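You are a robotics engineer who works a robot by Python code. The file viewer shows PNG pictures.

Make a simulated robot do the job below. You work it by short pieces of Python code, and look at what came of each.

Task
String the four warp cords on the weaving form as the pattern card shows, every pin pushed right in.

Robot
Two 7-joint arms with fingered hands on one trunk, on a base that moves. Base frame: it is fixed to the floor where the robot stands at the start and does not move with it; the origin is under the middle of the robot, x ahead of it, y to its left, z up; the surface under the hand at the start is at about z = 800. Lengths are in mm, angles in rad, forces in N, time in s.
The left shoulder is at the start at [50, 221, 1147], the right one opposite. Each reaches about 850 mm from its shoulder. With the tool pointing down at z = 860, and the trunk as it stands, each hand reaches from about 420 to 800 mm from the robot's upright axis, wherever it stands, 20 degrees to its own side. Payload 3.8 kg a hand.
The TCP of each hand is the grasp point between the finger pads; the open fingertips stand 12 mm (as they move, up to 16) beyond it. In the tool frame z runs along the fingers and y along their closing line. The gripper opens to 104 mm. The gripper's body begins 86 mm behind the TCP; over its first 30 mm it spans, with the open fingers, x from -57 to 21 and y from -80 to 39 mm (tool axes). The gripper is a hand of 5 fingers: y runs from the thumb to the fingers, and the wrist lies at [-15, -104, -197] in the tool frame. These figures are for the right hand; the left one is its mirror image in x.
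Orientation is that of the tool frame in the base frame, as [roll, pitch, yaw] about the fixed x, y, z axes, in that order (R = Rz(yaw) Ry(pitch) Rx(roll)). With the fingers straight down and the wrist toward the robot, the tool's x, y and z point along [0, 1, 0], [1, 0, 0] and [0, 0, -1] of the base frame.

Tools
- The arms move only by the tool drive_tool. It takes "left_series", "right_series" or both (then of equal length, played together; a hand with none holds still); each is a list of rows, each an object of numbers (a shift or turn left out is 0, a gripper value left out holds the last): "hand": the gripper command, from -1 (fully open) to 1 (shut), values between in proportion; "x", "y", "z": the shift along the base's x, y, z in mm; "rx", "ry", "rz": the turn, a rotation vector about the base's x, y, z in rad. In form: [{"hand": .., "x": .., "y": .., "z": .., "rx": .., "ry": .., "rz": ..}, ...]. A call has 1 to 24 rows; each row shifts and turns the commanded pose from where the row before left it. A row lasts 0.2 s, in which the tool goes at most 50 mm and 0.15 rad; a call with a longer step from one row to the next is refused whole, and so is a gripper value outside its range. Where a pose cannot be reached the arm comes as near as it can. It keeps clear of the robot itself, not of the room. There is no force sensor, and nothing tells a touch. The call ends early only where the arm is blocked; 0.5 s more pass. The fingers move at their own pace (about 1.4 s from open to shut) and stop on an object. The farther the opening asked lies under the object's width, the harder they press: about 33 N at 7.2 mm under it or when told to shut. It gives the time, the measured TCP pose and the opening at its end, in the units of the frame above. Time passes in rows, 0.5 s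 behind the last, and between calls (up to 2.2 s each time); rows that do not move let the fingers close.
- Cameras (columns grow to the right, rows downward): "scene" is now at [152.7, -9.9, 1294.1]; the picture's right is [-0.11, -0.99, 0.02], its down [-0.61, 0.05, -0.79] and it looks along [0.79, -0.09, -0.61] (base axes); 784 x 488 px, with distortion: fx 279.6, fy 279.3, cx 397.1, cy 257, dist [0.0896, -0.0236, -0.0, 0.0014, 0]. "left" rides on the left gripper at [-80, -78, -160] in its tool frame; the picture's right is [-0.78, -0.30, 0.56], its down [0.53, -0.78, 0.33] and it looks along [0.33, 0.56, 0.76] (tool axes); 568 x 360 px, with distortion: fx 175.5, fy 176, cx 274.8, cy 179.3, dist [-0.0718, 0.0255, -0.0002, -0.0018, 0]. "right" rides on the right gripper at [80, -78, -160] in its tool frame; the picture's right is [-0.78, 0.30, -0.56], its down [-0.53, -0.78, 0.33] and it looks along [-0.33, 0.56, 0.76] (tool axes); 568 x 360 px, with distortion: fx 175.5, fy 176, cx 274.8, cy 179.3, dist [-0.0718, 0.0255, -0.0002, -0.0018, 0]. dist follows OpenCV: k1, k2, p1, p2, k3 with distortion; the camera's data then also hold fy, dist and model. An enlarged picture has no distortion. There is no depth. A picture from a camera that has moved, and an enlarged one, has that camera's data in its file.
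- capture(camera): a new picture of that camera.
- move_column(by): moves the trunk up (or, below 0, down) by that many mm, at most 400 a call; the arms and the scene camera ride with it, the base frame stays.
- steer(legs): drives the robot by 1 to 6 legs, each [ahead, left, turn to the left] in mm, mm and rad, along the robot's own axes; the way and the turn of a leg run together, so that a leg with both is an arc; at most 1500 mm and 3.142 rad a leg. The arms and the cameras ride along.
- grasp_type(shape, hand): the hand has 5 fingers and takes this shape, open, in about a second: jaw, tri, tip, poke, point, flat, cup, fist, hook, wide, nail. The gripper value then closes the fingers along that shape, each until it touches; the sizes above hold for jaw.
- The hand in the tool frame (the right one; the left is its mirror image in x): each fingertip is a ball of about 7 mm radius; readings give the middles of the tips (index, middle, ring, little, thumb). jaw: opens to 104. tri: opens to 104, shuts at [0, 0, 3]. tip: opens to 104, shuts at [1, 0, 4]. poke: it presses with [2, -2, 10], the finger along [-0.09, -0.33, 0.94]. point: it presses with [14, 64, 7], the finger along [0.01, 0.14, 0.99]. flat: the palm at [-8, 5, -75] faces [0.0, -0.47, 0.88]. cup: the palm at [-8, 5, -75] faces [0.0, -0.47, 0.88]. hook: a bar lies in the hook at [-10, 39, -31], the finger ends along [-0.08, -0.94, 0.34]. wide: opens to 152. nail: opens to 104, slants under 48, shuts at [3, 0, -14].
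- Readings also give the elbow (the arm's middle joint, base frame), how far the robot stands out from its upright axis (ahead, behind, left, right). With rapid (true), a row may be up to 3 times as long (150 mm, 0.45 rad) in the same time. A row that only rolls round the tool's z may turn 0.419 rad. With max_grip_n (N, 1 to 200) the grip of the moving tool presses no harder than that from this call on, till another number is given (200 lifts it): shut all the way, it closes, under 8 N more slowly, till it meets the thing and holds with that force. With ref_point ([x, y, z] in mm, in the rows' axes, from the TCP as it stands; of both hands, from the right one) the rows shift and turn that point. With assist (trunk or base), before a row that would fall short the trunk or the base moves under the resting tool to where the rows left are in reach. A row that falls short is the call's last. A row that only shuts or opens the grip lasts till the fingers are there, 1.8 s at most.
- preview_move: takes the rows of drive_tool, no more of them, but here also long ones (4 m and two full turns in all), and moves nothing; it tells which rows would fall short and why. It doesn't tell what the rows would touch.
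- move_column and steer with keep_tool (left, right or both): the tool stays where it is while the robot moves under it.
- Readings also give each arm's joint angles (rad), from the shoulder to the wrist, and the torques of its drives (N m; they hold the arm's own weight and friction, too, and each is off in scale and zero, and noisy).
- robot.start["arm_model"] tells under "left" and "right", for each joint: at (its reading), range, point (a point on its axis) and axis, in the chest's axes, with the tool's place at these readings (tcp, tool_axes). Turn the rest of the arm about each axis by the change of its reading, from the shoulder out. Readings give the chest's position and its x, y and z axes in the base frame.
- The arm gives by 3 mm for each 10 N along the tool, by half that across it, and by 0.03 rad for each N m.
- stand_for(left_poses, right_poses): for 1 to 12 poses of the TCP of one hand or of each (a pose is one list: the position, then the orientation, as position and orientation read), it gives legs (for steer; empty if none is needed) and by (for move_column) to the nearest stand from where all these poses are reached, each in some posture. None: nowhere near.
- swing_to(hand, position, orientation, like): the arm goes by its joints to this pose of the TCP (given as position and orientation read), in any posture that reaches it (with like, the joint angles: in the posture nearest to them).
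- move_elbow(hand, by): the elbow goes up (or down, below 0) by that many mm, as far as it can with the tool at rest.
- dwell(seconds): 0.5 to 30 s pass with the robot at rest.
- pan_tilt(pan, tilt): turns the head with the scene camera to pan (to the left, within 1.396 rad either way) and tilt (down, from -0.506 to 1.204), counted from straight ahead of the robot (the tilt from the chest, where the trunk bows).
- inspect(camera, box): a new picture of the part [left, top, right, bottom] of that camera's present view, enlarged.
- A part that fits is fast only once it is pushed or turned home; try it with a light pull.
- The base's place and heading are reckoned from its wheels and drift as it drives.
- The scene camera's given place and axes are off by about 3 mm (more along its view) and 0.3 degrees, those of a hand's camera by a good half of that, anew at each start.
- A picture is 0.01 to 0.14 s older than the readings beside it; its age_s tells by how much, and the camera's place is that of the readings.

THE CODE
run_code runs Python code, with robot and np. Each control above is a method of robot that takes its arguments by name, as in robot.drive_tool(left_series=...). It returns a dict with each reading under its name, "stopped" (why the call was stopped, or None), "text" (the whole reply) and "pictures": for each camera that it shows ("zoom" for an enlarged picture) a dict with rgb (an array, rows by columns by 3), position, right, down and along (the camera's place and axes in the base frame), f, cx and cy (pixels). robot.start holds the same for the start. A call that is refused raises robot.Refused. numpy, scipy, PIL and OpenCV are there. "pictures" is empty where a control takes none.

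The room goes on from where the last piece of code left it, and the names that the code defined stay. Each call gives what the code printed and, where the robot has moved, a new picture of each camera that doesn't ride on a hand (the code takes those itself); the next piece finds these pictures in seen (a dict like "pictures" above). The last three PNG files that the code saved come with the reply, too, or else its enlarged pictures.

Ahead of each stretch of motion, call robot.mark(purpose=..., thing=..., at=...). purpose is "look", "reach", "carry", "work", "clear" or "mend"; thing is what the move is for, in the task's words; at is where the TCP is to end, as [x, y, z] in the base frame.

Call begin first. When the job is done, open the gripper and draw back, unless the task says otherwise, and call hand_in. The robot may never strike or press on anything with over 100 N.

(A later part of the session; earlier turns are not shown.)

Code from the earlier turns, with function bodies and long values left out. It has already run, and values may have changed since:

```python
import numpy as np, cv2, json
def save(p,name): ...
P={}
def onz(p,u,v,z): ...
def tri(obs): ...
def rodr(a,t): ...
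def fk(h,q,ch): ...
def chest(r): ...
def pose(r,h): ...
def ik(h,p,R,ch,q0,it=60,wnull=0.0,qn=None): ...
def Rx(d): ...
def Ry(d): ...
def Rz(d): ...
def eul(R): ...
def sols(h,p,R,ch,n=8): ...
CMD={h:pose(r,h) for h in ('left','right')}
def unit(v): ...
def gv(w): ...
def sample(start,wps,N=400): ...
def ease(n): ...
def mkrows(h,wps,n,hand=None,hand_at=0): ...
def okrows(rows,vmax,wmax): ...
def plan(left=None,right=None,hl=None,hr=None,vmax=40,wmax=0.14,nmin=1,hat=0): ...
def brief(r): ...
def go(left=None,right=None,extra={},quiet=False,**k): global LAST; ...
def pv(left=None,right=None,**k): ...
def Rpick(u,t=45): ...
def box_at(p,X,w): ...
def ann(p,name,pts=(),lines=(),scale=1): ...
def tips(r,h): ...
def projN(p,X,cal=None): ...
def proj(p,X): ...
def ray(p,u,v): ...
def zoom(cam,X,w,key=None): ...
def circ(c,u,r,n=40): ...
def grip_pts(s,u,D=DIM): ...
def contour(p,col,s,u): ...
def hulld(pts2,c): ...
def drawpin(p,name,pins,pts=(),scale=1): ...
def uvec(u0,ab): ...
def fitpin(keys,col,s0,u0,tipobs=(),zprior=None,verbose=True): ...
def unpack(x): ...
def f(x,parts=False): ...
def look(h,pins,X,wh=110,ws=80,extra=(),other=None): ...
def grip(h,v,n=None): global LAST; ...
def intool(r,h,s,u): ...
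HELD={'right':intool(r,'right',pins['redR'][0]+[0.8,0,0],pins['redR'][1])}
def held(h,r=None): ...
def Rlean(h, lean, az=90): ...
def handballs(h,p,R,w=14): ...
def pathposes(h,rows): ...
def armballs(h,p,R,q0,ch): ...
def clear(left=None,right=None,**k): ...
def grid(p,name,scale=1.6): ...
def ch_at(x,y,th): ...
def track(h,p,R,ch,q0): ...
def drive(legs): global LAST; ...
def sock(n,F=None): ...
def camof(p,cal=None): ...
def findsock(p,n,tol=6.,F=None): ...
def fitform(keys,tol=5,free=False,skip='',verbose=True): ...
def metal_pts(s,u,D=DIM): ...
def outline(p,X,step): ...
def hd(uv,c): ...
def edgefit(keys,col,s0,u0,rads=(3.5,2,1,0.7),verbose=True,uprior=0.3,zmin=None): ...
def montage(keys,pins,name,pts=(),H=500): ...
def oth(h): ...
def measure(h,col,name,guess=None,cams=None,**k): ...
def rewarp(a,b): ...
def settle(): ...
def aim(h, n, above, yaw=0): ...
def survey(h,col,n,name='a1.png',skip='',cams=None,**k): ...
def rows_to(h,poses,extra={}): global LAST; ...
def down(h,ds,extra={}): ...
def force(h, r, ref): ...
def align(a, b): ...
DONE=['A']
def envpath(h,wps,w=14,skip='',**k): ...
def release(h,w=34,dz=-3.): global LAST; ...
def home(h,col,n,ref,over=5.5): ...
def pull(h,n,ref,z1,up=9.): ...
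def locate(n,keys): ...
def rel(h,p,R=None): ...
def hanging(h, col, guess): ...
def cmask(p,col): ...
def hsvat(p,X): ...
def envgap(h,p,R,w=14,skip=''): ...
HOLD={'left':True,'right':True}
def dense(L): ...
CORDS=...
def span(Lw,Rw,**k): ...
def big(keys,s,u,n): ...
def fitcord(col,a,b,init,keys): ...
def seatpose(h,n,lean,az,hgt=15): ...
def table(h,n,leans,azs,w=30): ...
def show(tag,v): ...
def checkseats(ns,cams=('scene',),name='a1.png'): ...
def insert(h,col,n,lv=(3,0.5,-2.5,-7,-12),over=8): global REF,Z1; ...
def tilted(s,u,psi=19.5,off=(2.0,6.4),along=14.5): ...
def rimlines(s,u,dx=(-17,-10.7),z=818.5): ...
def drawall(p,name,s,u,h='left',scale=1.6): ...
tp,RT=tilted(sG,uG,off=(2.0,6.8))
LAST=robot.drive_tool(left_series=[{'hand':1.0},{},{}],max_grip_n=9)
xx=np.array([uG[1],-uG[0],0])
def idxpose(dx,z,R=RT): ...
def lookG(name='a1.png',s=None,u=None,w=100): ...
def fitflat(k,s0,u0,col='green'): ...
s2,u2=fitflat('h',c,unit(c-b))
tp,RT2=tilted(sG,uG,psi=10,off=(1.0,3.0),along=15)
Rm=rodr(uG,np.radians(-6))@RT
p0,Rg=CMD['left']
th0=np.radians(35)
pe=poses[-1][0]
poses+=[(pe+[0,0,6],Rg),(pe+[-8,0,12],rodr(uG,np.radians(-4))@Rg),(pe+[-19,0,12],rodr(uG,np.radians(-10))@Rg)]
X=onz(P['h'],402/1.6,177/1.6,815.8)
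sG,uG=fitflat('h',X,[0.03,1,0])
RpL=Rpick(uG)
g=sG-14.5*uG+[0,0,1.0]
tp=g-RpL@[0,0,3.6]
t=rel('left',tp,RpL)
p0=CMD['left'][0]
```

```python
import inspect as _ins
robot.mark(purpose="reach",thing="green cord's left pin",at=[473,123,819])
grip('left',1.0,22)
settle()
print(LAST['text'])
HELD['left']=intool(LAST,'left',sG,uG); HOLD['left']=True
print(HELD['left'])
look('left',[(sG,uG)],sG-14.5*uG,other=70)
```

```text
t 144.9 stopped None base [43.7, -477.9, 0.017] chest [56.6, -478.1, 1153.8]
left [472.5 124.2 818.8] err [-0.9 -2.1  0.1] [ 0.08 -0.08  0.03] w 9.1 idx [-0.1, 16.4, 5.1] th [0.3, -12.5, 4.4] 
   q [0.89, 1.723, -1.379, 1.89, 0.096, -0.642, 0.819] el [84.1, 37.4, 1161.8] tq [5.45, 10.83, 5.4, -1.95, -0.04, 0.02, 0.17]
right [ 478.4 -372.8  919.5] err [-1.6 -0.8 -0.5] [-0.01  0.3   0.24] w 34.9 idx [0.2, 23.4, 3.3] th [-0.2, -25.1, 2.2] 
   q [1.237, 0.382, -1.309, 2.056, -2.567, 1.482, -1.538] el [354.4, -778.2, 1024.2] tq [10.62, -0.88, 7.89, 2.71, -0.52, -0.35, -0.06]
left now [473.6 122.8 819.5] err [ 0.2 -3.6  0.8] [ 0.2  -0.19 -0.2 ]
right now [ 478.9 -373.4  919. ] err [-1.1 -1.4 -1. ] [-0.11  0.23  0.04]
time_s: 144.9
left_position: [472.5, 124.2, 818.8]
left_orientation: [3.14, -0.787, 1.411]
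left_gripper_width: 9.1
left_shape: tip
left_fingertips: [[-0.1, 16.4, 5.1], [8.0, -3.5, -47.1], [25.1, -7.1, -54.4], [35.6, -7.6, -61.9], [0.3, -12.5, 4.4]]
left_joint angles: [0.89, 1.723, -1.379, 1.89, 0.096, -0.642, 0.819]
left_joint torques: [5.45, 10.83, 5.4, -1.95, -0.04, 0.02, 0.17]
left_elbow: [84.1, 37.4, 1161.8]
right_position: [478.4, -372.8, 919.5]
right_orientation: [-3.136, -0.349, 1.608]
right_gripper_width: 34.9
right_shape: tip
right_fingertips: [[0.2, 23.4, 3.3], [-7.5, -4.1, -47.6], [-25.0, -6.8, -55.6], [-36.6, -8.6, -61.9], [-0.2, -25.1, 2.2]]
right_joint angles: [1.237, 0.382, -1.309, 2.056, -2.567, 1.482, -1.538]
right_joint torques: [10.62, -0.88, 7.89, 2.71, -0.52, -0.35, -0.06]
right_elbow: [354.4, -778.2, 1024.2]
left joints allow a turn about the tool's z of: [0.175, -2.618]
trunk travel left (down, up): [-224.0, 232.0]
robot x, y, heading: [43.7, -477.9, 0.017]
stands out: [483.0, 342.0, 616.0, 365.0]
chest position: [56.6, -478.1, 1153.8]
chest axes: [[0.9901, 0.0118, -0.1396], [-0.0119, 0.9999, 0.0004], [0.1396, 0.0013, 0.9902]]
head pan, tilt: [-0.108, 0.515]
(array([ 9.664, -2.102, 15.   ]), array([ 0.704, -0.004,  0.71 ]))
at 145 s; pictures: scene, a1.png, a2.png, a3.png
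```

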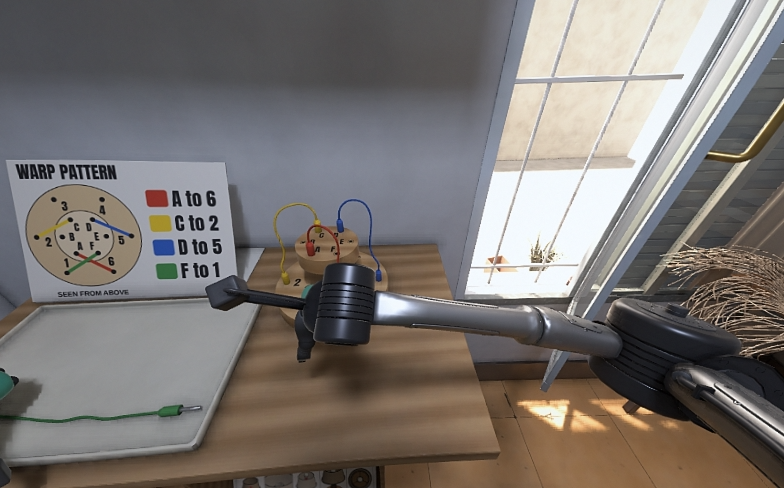

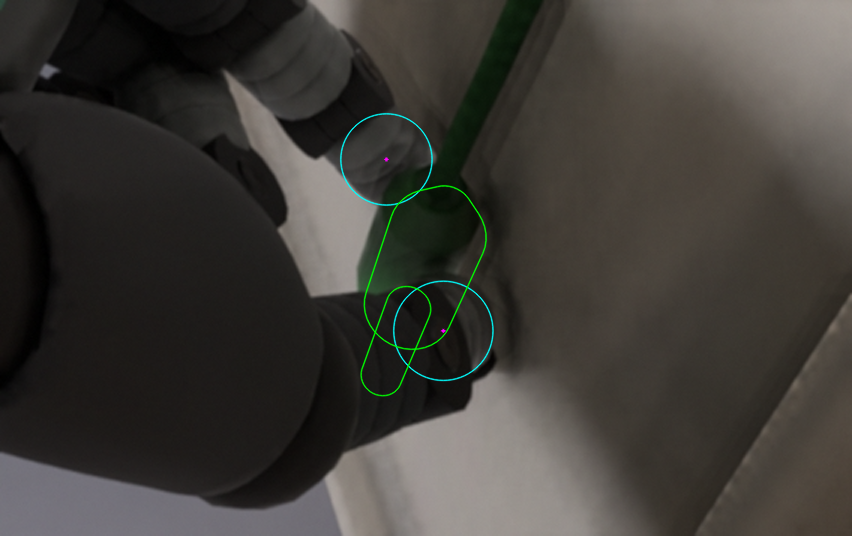

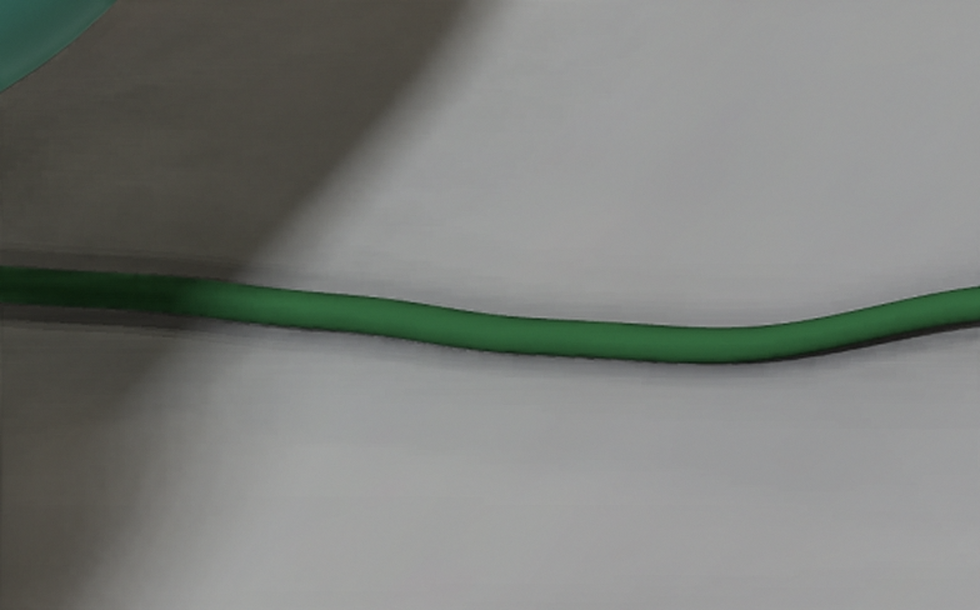

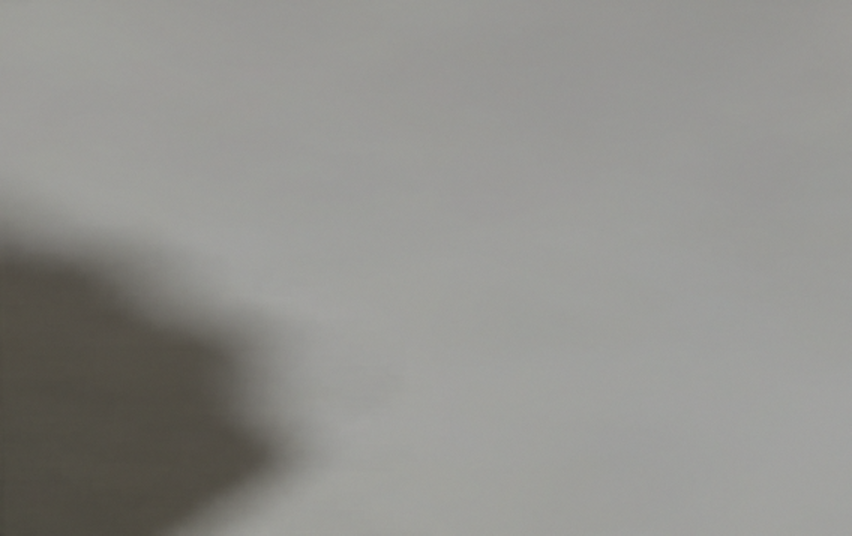

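```python
s_,u_=HELD['left']; s_=s_.copy(); s_[1]=1.9; HELD['left']=(s_,u_)
print(CMD['left'])
p0,Ra=CMD['left']
p0=np.array(p0,float)
LW=[(p0+[0,-1,12],Ra),(p0+[-1,-10,45],Rx(-10)@Ra),([470,68,950],Rz(-6)@Rlean('left',-10)),([468,-5,1030],Rz(-3)@Rlean('left',20)),([465,-95,1092],Rlean('left',43)),([490,-200,1092],Rlean('left',43))]
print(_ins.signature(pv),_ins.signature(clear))
print(np.round(Rx(-10)@Ra,2), np.round(Rz(-6)@Rlean('left',-10),2))
print(pv(left=LW,vmax=28,wmax=0.1))
print(clear(left=LW,vmax=28,wmax=0.1))
```

```text
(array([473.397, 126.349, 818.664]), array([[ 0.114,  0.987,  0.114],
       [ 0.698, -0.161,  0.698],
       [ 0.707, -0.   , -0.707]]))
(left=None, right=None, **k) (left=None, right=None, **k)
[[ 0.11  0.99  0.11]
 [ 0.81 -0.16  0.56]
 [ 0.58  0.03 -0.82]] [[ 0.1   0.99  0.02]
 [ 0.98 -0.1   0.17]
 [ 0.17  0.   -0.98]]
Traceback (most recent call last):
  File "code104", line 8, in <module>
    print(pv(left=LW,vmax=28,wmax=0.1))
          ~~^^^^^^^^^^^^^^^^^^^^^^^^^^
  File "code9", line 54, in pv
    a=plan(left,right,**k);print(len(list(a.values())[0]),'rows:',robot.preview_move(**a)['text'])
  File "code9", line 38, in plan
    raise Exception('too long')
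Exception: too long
at 145 s; pictures: none, as the robot has not moved
```

```python
for vm,wm in ((30,0.1),(30,0.11),(32,0.11),(32,0.12),(35,0.12)):
    try:
        a=plan(LW,None,vmax=vm,wmax=wm); print(vm,wm,len(a['left_series']))
    except Exception as e: print(vm,wm,e)
```

```text
30 0.1 too long
30 0.11 too long
32 0.11 too long
32 0.12 23
35 0.12 23
at 145 s; pictures: none, as the robot has not moved
```

```python
print(pv(left=LW,vmax=32,wmax=0.12))
print(clear(left=LW,vmax=32,wmax=0.12))
a=plan(LW,None,vmax=32,wmax=0.12)
for r in a['left_series']: print({k:round(v,2) for k,v in r.items()})
```

```text
23 rows: every row is in reach
left fingertips at the last pose, as now bent (base frame): [[504.0, -206.0, 1088.0], [485.0, -164.0, 1120.0], [482.0, -147.0, 1114.0], [481.0, -134.0, 1112.0], [476.0, -205.0, 1088.0]]
None
arm gap [301, 299, 298, 286, 274, 265, 259, 258, 261, 265, 272, 278, 285, 290, 299, 282, 259, 236, 212, 187, 161, 143, 135]
135
{'x': 0.0, 'y': -1.0, 'z': 11.96, 'rx': 0.0, 'ry': 0.0, 'rz': 0.0}
{'x': -0.27, 'y': -3.01, 'z': 15.25, 'rx': -0.05, 'ry': 0.0, 'rz': 0.0}
{'x': -0.65, 'y': -5.16, 'z': 15.41, 'rx': -0.11, 'ry': -0.0, 'rz': 0.0}
{'x': -0.51, 'y': -6.9, 'z': 17.54, 'rx': -0.09, 'ry': 0.01, 'rz': 0.0}
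{'x': -0.52, 'y': -8.98, 'z': 18.2, 'rx': -0.09, 'ry': 0.02, 'rz': 0.01}
{'x': -0.51, 'y': -10.39, 'z': 18.2, 'rx': -0.09, 'ry': 0.02, 'rz': 0.01}
{'x': -0.48, 'y': -11.13, 'z': 17.58, 'rx': -0.09, 'ry': 0.02, 'rz': 0.01}
{'x': -0.44, 'y': -11.2, 'z': 16.36, 'rx': -0.09, 'ry': 0.02, 'rz': 0.01}
{'x': -0.37, 'y': -11.0, 'z': 14.94, 'rx': -0.09, 'ry': 0.01, 'rz': 0.01}
{'x': -0.32, 'y': -11.25, 'z': 14.02, 'rx': -0.09, 'ry': 0.01, 'rz': 0.01}
{'x': -0.3, 'y': -11.77, 'z': 13.42, 'rx': -0.09, 'ry': 0.01, 'rz': 0.01}
{'x': -0.31, 'y': -12.55, 'z': 13.13, 'rx': -0.09, 'ry': 0.01, 'rz': 0.01}
{'x': -0.35, 'y': -13.61, 'z': 13.16, 'rx': -0.09, 'ry': 0.01, 'rz': 0.01}
{'x': -0.42, 'y': -14.94, 'z': 13.54, 'rx': -0.09, 'ry': 0.0, 'rz': 0.01}
{'x': -0.69, 'y': -16.84, 'z': 16.52, 'rx': -0.11, 'ry': 0.0, 'rz': 0.01}
{'x': -0.89, 'y': -18.89, 'z': 18.19, 'rx': -0.12, 'ry': 0.0, 'rz': 0.02}
{'x': -0.82, 'y': -20.78, 'z': 15.75, 'rx': -0.1, 'ry': 0.0, 'rz': 0.01}
{'x': -0.5, 'y': -22.49, 'z': 9.22, 'rx': -0.06, 'ry': 0.0, 'rz': 0.01}
{'x': 0.94, 'y': -24.4, 'z': 0.94, 'rx': -0.01, 'ry': 0.0, 'rz': 0.0}
{'x': 5.35, 'y': -27.5, 'z': 0.0, 'rx': 0.0, 'ry': 0.0, 'rz': 0.0}
{'x': 8.55, 'y': -30.2, 'z': 0.0, 'rx': 0.0, 'ry': 0.0, 'rz': 0.0}
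{'x': 7.01, 'y': -22.46, 'z': 0.0, 'rx': 0.0, 'ry': 0.0, 'rz': 0.0}
{'x': 3.1, 'y': -9.9, 'z': 0.0, 'rx': 0.0, 'ry': 0.0, 'rz': 0.0}
at 145 s; pictures: scene
```

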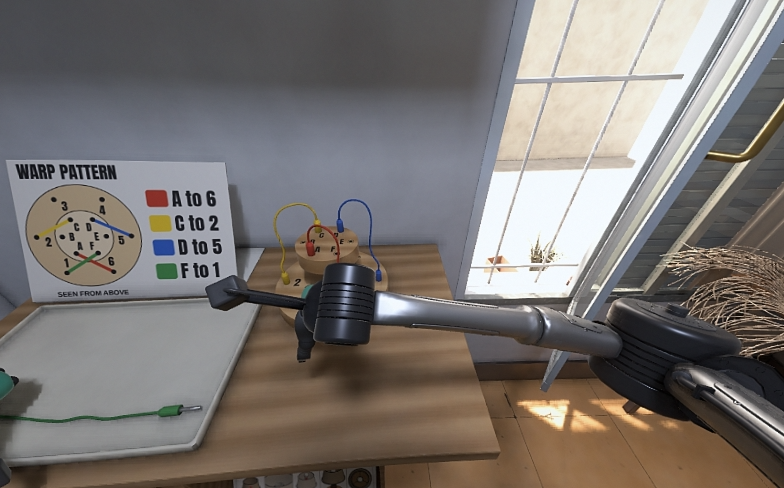

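```python
robot.mark(purpose="carry",thing="green cord",at=[490,-200,1092])
go(left=LW,vmax=32,wmax=0.12)
```

```text
t 150.0 stopped None base [43.7, -477.9, 0.017] chest [56.9, -477.2, 1153.0]
left [ 487.4 -203.6 1092.3] err [-2.6 -3.6  0.3] [-0.26 -0.02 -0.08] w 7.1 idx [-2.2, 12.2, 4.8] th [-0.3, -12.4, 2.8] 
   q [0.984, 1.815, -0.688, 2.108, 2.241, -0.768, 0.443] el [67.3, 31.0, 1199.5] tq [6.85, 8.11, 8.42, -3.75, 0.28, 1.02, 0.08]
right [ 478.4 -372.3  919.5] err [-1.6 -0.3 -0.5] [-0.01  0.3   0.24] w 34.9 idx [0.2, 23.4, 3.3] th [-0.2, -25.1, 2.2] 
   q [1.239, 0.382, -1.307, 2.058, -2.567, 1.485, -1.538] el [354.4, -778.2, 1024.2] tq [10.57, -0.5, 7.77, 2.73, -0.49, -0.42, -0.06]
at 150 s; pictures: scene
```

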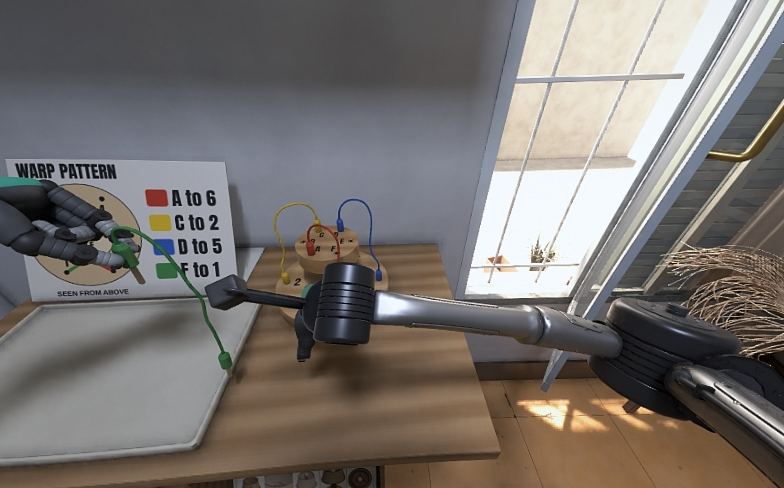

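```python
settle(); HANG=hanging('right','green',[490,-258,883]); print(HANG)
print(LAST['left_gripper_width'],LAST['left_fingertips'])
```

```text
left now [ 488.2 -203.8 1093.7] err [-1.8 -3.8  1.7] [-0.18 -0.13  0.04]
right now [ 478.9 -373.   918.9] err [-1.1 -1.  -1.1] [-0.14  0.24  0.04]
blob [ 485.788 -264.567  892.32 ] [0.4, 0.4]
edge green sh [ 485.3 -265.1  880.4] u [ 0.029  0.037 -0.999] tip [ 486.1 -264.   851.4] n [('s', 0, 103), ('s', 1, 21), ('r', 0, 81), ('r', 1, 6)] res 0.11
(array([ 485.265, -265.122,  880.377]), array([ 0.029,  0.037, -0.999]))
7.1 [[-2.2, 12.2, 4.8], [8.1, -1.3, -57.7], [24.9, -5.1, -65.6], [37.3, -4.6, -70.0], [-0.3, -12.4, 2.8]]
at 152 s; pictures: a1.png
```

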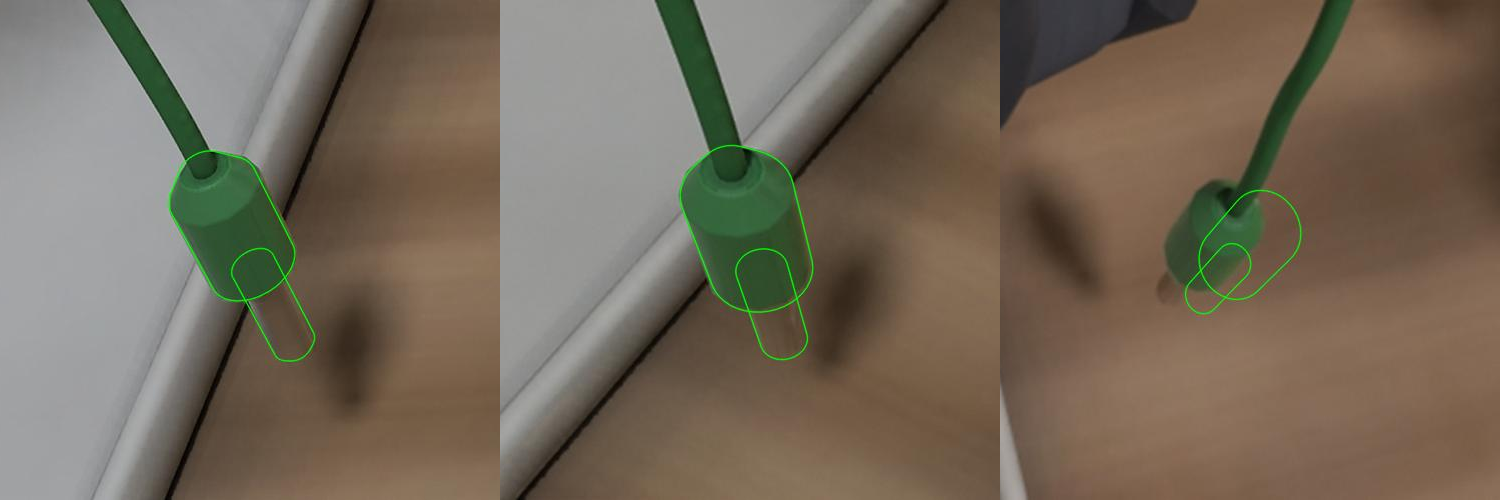

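```python
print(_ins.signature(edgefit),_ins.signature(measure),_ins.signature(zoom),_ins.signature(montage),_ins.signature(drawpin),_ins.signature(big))
print(list(P.keys())[-12:])
H2=edgefit(['s','h','o'],'green',*HANG,rads=(8,5,3,2,1))
print(H2)
measure('left','green','a2.png')
print(HELD['left'])
```

```text
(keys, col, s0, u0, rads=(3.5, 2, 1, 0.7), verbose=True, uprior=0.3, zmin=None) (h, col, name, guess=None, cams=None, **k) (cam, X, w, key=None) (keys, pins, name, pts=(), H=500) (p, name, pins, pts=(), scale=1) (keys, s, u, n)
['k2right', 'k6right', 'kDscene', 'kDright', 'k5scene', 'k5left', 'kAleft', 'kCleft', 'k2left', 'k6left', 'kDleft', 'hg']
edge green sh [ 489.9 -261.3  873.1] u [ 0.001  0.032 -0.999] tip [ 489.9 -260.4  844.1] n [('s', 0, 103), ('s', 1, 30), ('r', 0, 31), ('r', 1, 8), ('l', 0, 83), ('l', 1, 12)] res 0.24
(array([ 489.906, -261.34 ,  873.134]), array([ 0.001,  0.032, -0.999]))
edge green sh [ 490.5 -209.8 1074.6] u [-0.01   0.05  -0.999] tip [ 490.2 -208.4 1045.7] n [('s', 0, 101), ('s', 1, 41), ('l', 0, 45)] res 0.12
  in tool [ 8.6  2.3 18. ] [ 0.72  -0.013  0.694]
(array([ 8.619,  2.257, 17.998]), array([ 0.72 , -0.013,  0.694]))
at 152 s; pictures: a2.png
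```

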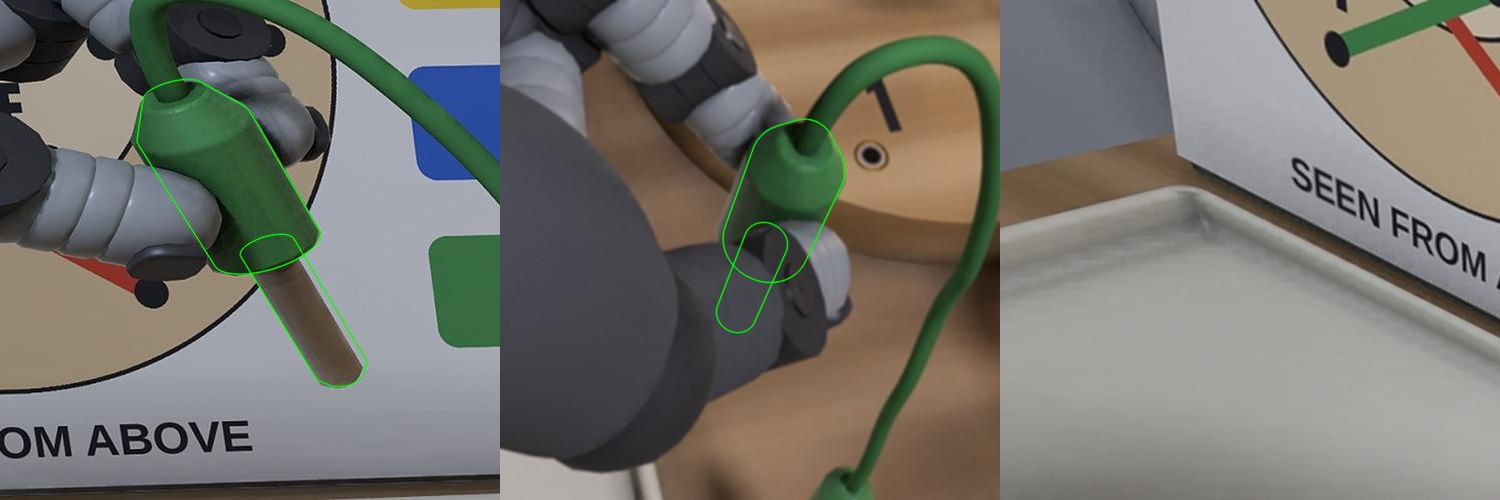

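```python
HANG=H2
s,u=HANG
g=s-14.5*u; RR=Rlean('right',20); tp=g-RR@np.array([0,-0.3,3.6]); t=rel('right',tp,RR)
RWp=[(t[0]+np.array([0,-42,6]),RR),t]
print(tp,t[0]); pv(right=RWp,vmax=25); clear(right=RWp,vmax=25)
robot.mark(purpose="reach",thing="green cord's hanging pin",at=[float(x) for x in tp])
go(right=RWp,hr=gv(32),vmax=25); settle(); look('right',[HANG],g,other=70)
```

```text
[ 490.188 -263.034  891.01 ] [ 491.238 -262.054  892.1  ]
7 rows: every row is in reach
right fingertips at the last pose, as now bent (base frame): [[514.0, -262.0, 887.0], [486.0, -288.0, 933.0], [483.0, -306.0, 934.0], [482.0, -319.0, 937.0], [465.0, -263.0, 888.0]]
arm gap [126, 109, 88, 69, 52, 42, 38]
t 153.8 stopped None base [43.7, -477.9, 0.017] chest [58.3, -477.9, 1152.0]
left [ 487.6 -203.1 1092.1] err [-2.4 -3.1  0.1] [-0.26 -0.02  0.03] w 7.1 idx [-2.2, 12.2, 4.8] th [-0.3, -12.4, 2.8] 
   q [0.986, 1.817, -0.686, 2.108, 2.244, -0.77, 0.443] el [67.3, 31.0, 1199.5] tq [7.43, 8.54, 8.09, -3.37, 0.42, 0.94, 0.04]
right [ 490.2 -262.9  891.7] err [-1.  -0.8 -0.4] [-0.23 -0.03  0.17] w 32.1 idx [0.3, 23.6, 4.7] th [-0.3, -24.1, 3.7] 
   q [1.4, 0.026, -1.517, 1.665, -2.555, 1.388, -1.358] el [375.4, -672.9, 1055.9] tq [11.52, -1.86, 8.73, 2.21, -0.58, -0.22, -0.1]
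left now [ 488.4 -203.8 1093.5] err [-1.6 -3.8  1.5] [-0.18 -0.11  0.04]
right now [ 491.1 -263.2  891.9] err [-0.2 -1.2 -0.2] [-0.19 -0.06  0.16]
at 154 s; pictures: scene, a1.png, a2.png, a3.png
```

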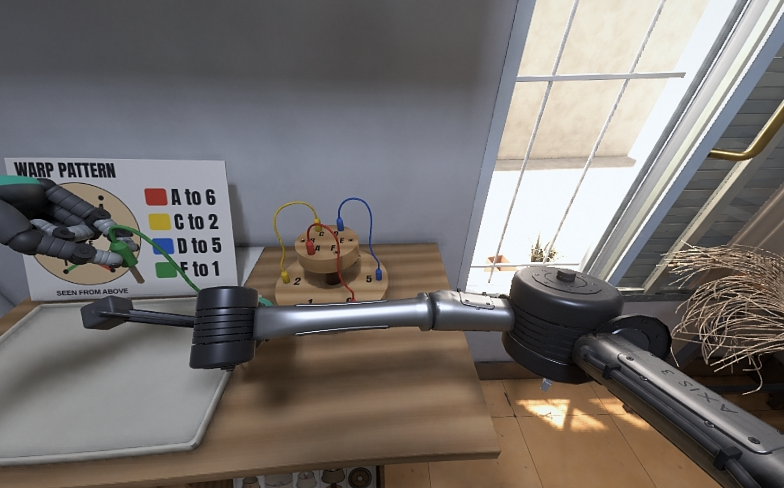

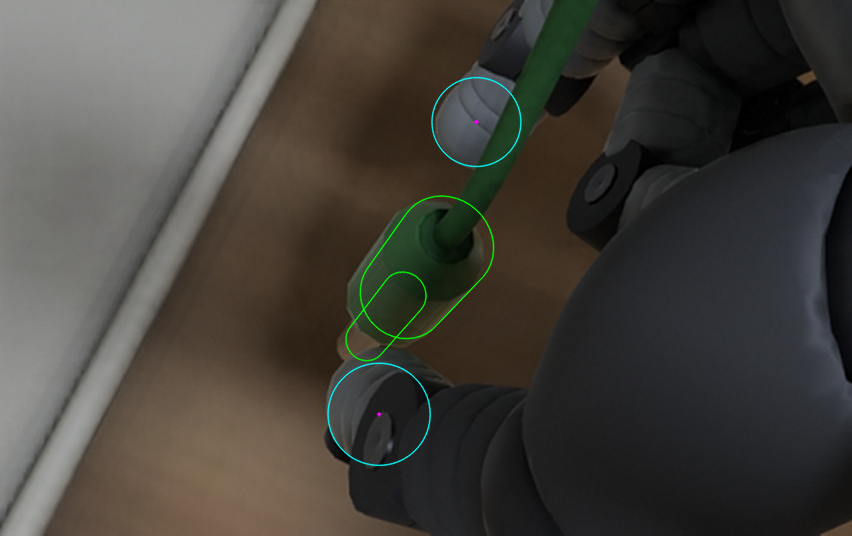

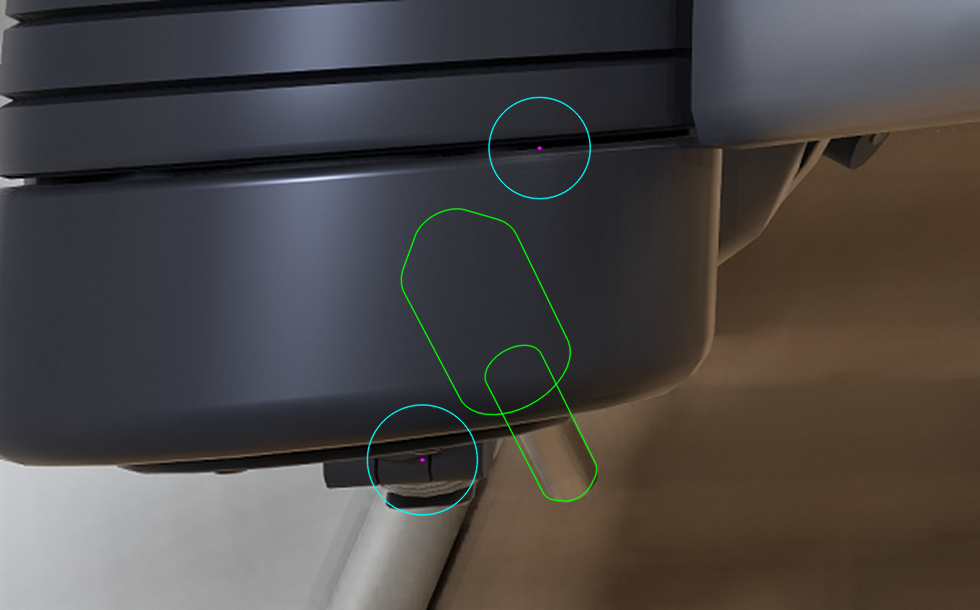

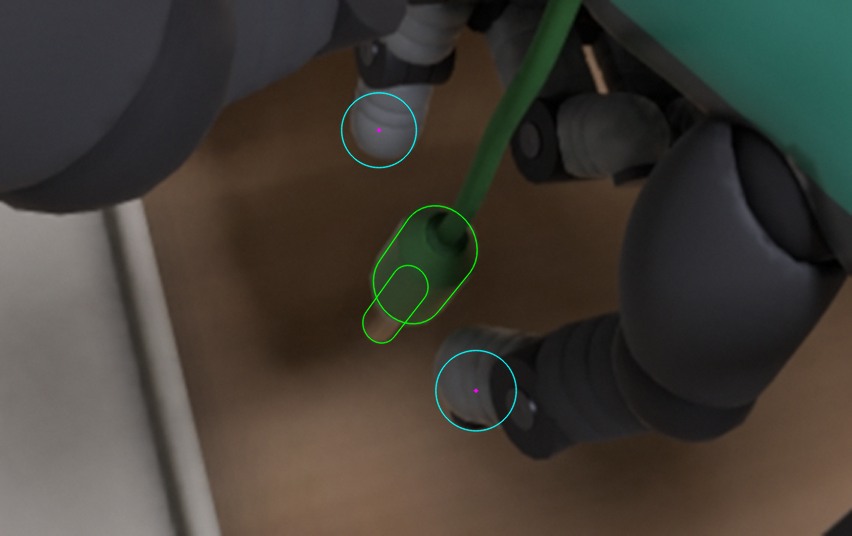

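```python
print([k for k in P.keys() if len(k)<=2])
H3=edgefit(['h','o'],'green',*HANG,rads=(4,3,2,1))
print(intool(LAST,'right',*H3))
g3=H3[0]-14.5*H3[1]; T=tips(LAST,'right'); print(T, g3)
```

```text
['zl', 'zr', 'zt', 'l0', 'r0', 'z2', 'z3', 's0', 'zh', 'a1', 'a2', 'b1', 'b2', 'b3', 'b4', 'b5', 'h', 's', 's2', 'o', 'fs', 'fl', 'fr', 'h2', 'p1', 'p2', 'p3', 'q1', 'q2', 'cs', 'cr', 'cl', 'hg']
edge green sh [ 489.7 -260.5  874.7] u [ 0.012  0.019 -1.   ] tip [ 490.  -259.9  845.7] n [('r', 0, 30), ('r', 1, 12), ('l', 0, 55), ('l', 1, 16)] res 0.2
(array([-3.277, -1.398, 17.183]), array([-0.321,  0.01 ,  0.947]))
[array([ 514.659, -261.277,  887.646]), array([ 466.961, -262.317,  888.33 ])] [ 489.506 -260.758  889.158]
at 154 s; pictures: none, as the robot has not moved
```

```python
LAST=robot.drive_tool(right_series=[{'hand':1,'y':1.0,'z':0.5},{'hand':1},{},{}],max_grip_n=22)
CMD['right']=(np.array(CMD['right'][0])+[0,1.0,0.5],CMD['right'][1])
settle()
print(LAST['right_gripper_width'],LAST['right_fingertips'])
HELD['right']=intool(LAST,'right',*H3); HOLD['right']=True
measure('right','green','a1.png')
```

```text
left now [ 488.2 -203.8 1093.7] err [-1.8 -3.8  1.7] [-0.18 -0.13  0.04]
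right now [ 491.2 -261.8  892.8] err [-0.  -0.8  0.2] [-0.08 -0.12  0.15]
9.7 [[1.2, 9.3, 4.4], [-9.1, -3.0, -47.1], [-25.0, -6.8, -55.6], [-36.4, -8.3, -60.9], [-0.4, -16.4, 2.9]]
edge green sh [ 490.6 -261.1  872.3] u [ 0.008 -0.015 -1.   ] tip [ 490.9 -261.5  843.3] n [('s', 1, 34), ('r', 0, 27), ('r', 1, 7), ('l', 0, 31), ('l', 1, 14)] res 0.18
  in tool [-6.3 -0.6 19.5] [-0.355  0.006  0.935]
at 156 s; pictures: scene, a1.png
```

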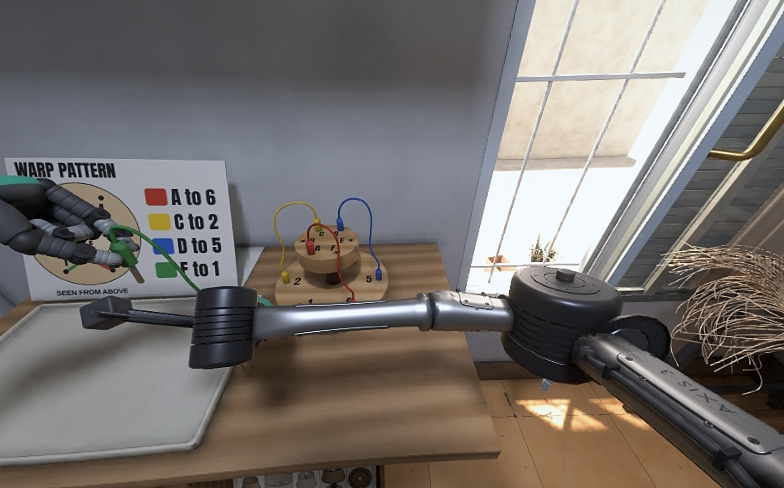

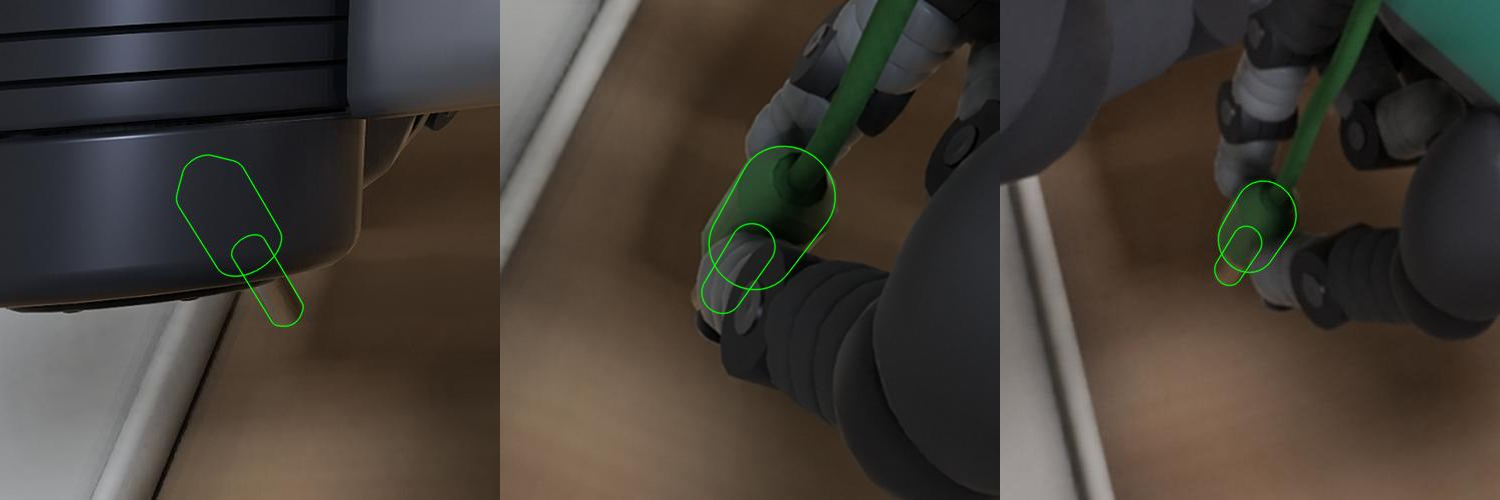

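```python
print(np.round(CORDS['red'][::max(1,len(CORDS['red'])//14)],0))
print({n:np.round(sock(n),1) for n in 'AF16'})
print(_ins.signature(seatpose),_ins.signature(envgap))
pF=seatpose('right','F',20,122); print(pF)
p1=seatpose('left','1',44,75); print(p1)
z=zoom('scene',np.array([660,-390,950.]),150,'zz')
from PIL import Image
Image.fromarray(P['zz']['rgb']).save('a1.png')
```

```text
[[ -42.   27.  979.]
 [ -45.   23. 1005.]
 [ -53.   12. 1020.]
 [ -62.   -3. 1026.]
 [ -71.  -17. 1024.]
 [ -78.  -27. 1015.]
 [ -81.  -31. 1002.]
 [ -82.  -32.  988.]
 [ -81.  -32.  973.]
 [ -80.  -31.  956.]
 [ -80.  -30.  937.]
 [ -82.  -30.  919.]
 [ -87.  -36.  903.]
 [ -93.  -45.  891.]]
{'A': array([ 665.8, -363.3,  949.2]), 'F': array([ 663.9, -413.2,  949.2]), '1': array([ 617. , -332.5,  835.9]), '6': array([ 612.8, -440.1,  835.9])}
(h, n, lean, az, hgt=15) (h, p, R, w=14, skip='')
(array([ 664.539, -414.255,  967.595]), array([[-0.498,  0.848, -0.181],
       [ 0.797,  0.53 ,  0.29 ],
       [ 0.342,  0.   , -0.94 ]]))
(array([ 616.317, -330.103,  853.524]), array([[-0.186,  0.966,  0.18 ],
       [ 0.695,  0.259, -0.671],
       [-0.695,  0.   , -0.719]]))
at 156 s; pictures: a1.png
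```

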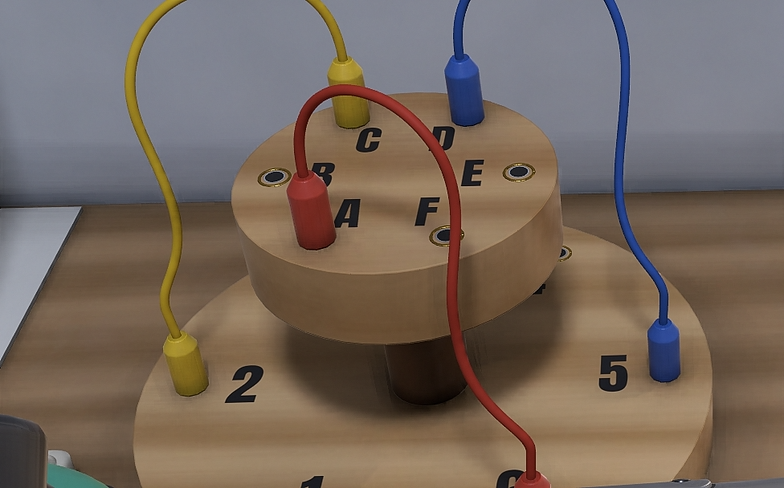

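```python
RF=Rlean('right',20,122)
def pinpose(h,R,tipxyz):
    s_,u_=HELD[h]
    return np.array(tipxyz,float)-R@(s_+29*u_)
pF8=pinpose('right',RF,sock('F')+[0,0,9]); tF=rel('right',pF8,RF); print(pF8,tF[0])
RL1=Rlean('left',44,75)
Rw=[([503,-325,935],Rlean('right',20,94)),([545,-390,1035],Rlean('right',20,104)),([600,-412,1096],Rlean('right',20,114)),([655,-416,1096],Rlean('right',20,121)),(tF[0]+[0,-1,50],tF[1]),tF]
Lw=[([492,-206,1085],Rlean('left',43,89)),([508,-232,1060],Rlean('left',43,86)),([535,-258,1035],Rlean('left',44,82)),([565,-280,1010],Rlean('left',44,78)),([585,-292,975],RL1),([597,-300,945],RL1)]
kw=dict(vmax=30,wmax=0.1)
pv(left=Lw,right=Rw,**kw); clear(left=Lw,right=Rw,**kw); print(span(Lw,Rw,**kw))
print(envpath('right',Rw,14,**kw)); print(envpath('left',Lw,14,**kw))
```

```text
[ 664.443 -413.305 1007.646] [ 664.471 -412.548 1007.475]
20 rows: every row is in reach
left fingertips at the last pose, as now bent (base frame): [[610.0, -304.0, 942.0], [582.0, -258.0, 980.0], [575.0, -243.0, 974.0], [572.0, -231.0, 969.0], [585.0, -308.0, 943.0]]
right fingertips at the last pose, as now bent (base frame): [[670.0, -408.0, 1003.0], [675.0, -438.0, 1054.0], [681.0, -456.0, 1055.0], [687.0, -467.0, 1057.0], [651.0, -421.0, 1004.0]]
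arm gap [40, 48, 63, 76, 90, 107, 107, 106, 108, 112, 120, 132, 141, 148, 158, 155, 142, 132, 125, 122]
span [202, 191, 178, 165, 152, 141, 132, 128, 127, 131, 140, 152, 161, 171, 182, 180, 166, 155, 148, 145]
None
right room gaps {'top': (8, 28), 'base': (100, 28), 'A': (35, 0), '6': (104, 28), 'C': (68, 1), '2': (158, 28), 'D': (61, 1), '5': (125, 28), 'red': (6, 6), 'yellow': (61, 2), 'blue': (25, 18)}
None
left room gaps {'top': (57, 0), 'base': (62, 28), 'A': (71, 0), '6': (130, 28), 'C': (138, 1), '2': (109, 28), 'D': (168, 1), '5': (211, 28), 'red': (81, 1), 'yellow': (80, 2), 'blue': (174, 1), 'card': (244, 21)}
None
at 156 s; pictures: scene
```

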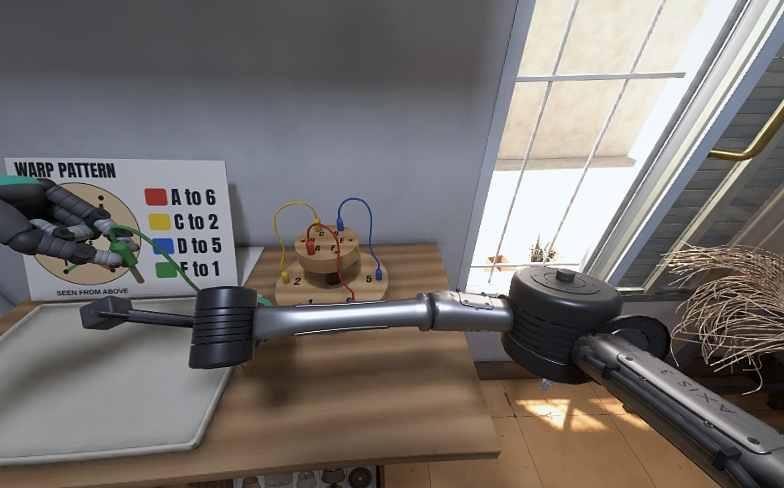

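```python
robot.mark(purpose="carry",thing="green cord's pin to socket F",at=[float(x) for x in pF8])
go(left=Lw,right=Rw,**kw)
```

```text
t 160.1 stopped None base [43.7, -477.9, 0.017] chest [57.6, -478.8, 1152.9]
left [ 595.5 -301.7  945.1] err [-1.5 -1.7  0.1] [0.11 0.01 0.1 ] w 7.1 idx [-2.2, 12.2, 4.8] th [-0.3, -12.4, 2.8] 
   q [0.721, 1.134, -0.661, 2.047, 0.976, -0.773, 1.323] el [186.7, 2.0, 1039.9] tq [12.02, 7.34, 7.94, 1.43, -0.31, 1.04, 0.05]
right [ 663.5 -412.9 1005.6] err [-1.  -0.4 -1.9] [-0.03 -0.06 -0.09] w 7.8 idx [0.8, 9.5, 3.6] th [0.3, -13.9, 2.7] 
   q [1.546, 0.309, -1.176, 1.211, -1.749, 1.114, -2.745] el [384.8, -758.9, 1112.3] tq [14.98, 0.52, 8.11, 2.14, 0.02, -1.01, -0.02]
at 160 s; pictures: scene
```

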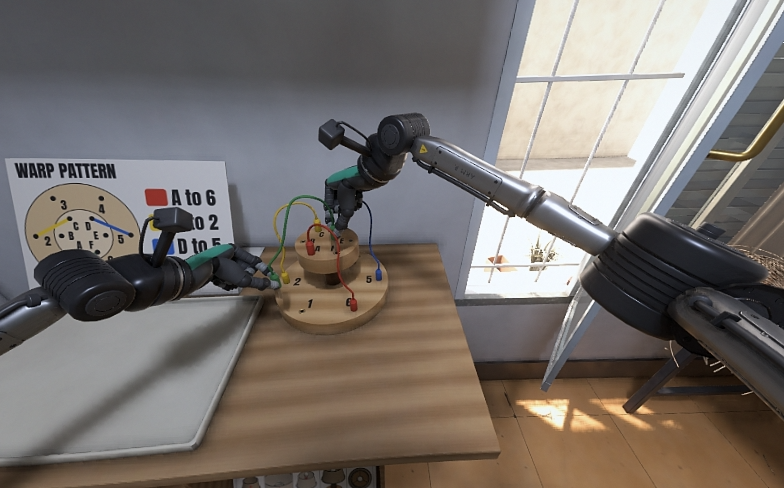

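```python
settle()
r=survey('right','green','F',skip=''.join(DONE),rads=(3,2,1,0.7))
print(r)
s,u=held('right')
big(['mscene','mleft'],s,u,'F')
```

```text
left now [ 594.3 -302.   943.7] err [-2.7 -2.  -1.3] [ 0.2  -0.07  0.22]
right now [ 663.1 -413.8 1006.9] err [-1.3 -1.3 -0.6] [ 0.02 -0.12 -0.18]
left now [ 594.3 -302.   943.7] err [-2.7 -2.  -1.3] [ 0.2  -0.07  0.22]
right now [ 663.1 -413.8 1006.9] err [-1.3 -1.3 -0.6] [ 0.02 -0.12 -0.18]
{'c': array([ 707.111, -389.198]), 'ph': np.float64(2.576), 'rt': np.float64(49.906), 'rb': np.float64(107.688), 'zt': np.float64(949.284), 'zb': np.float64(836.006)}
  fs [-0.4  0.3 -0.1 -0.8 -1.1 -0.3] [('B', 0.04)]
  fl [-0.1 -0.2  0.1 -0.3  0.6 -0.3] [('B', 0.1), ('E', 0.03), ('3', 0.11)]
  fr [ 0.2  0.5  0.1 -0.6  0.6 -0.6] [('B', 0.04), ('1', 0.07)]
edge green sh [ 661.3 -413.2  985.2] u [-0.037  0.011 -0.999] tip [ 660.2 -412.8  956.2] n [('s', 0, 47), ('s', 1, 38), ('r', 0, 53), ('r', 1, 18), ('l', 0, 71), ('l', 1, 38)] res 0.15
  in tool [-6.  -1.3 20.9] [-0.313 -0.027  0.949]
TIP - socket [-2.66 -0.51  6.92] tilt deg [-2.1  0.7]
(array([ 661.311, -413.175,  985.185]), array([-0.037,  0.011, -0.999]))
at 160 s; pictures: a1.png, a2.png, a3.png
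```

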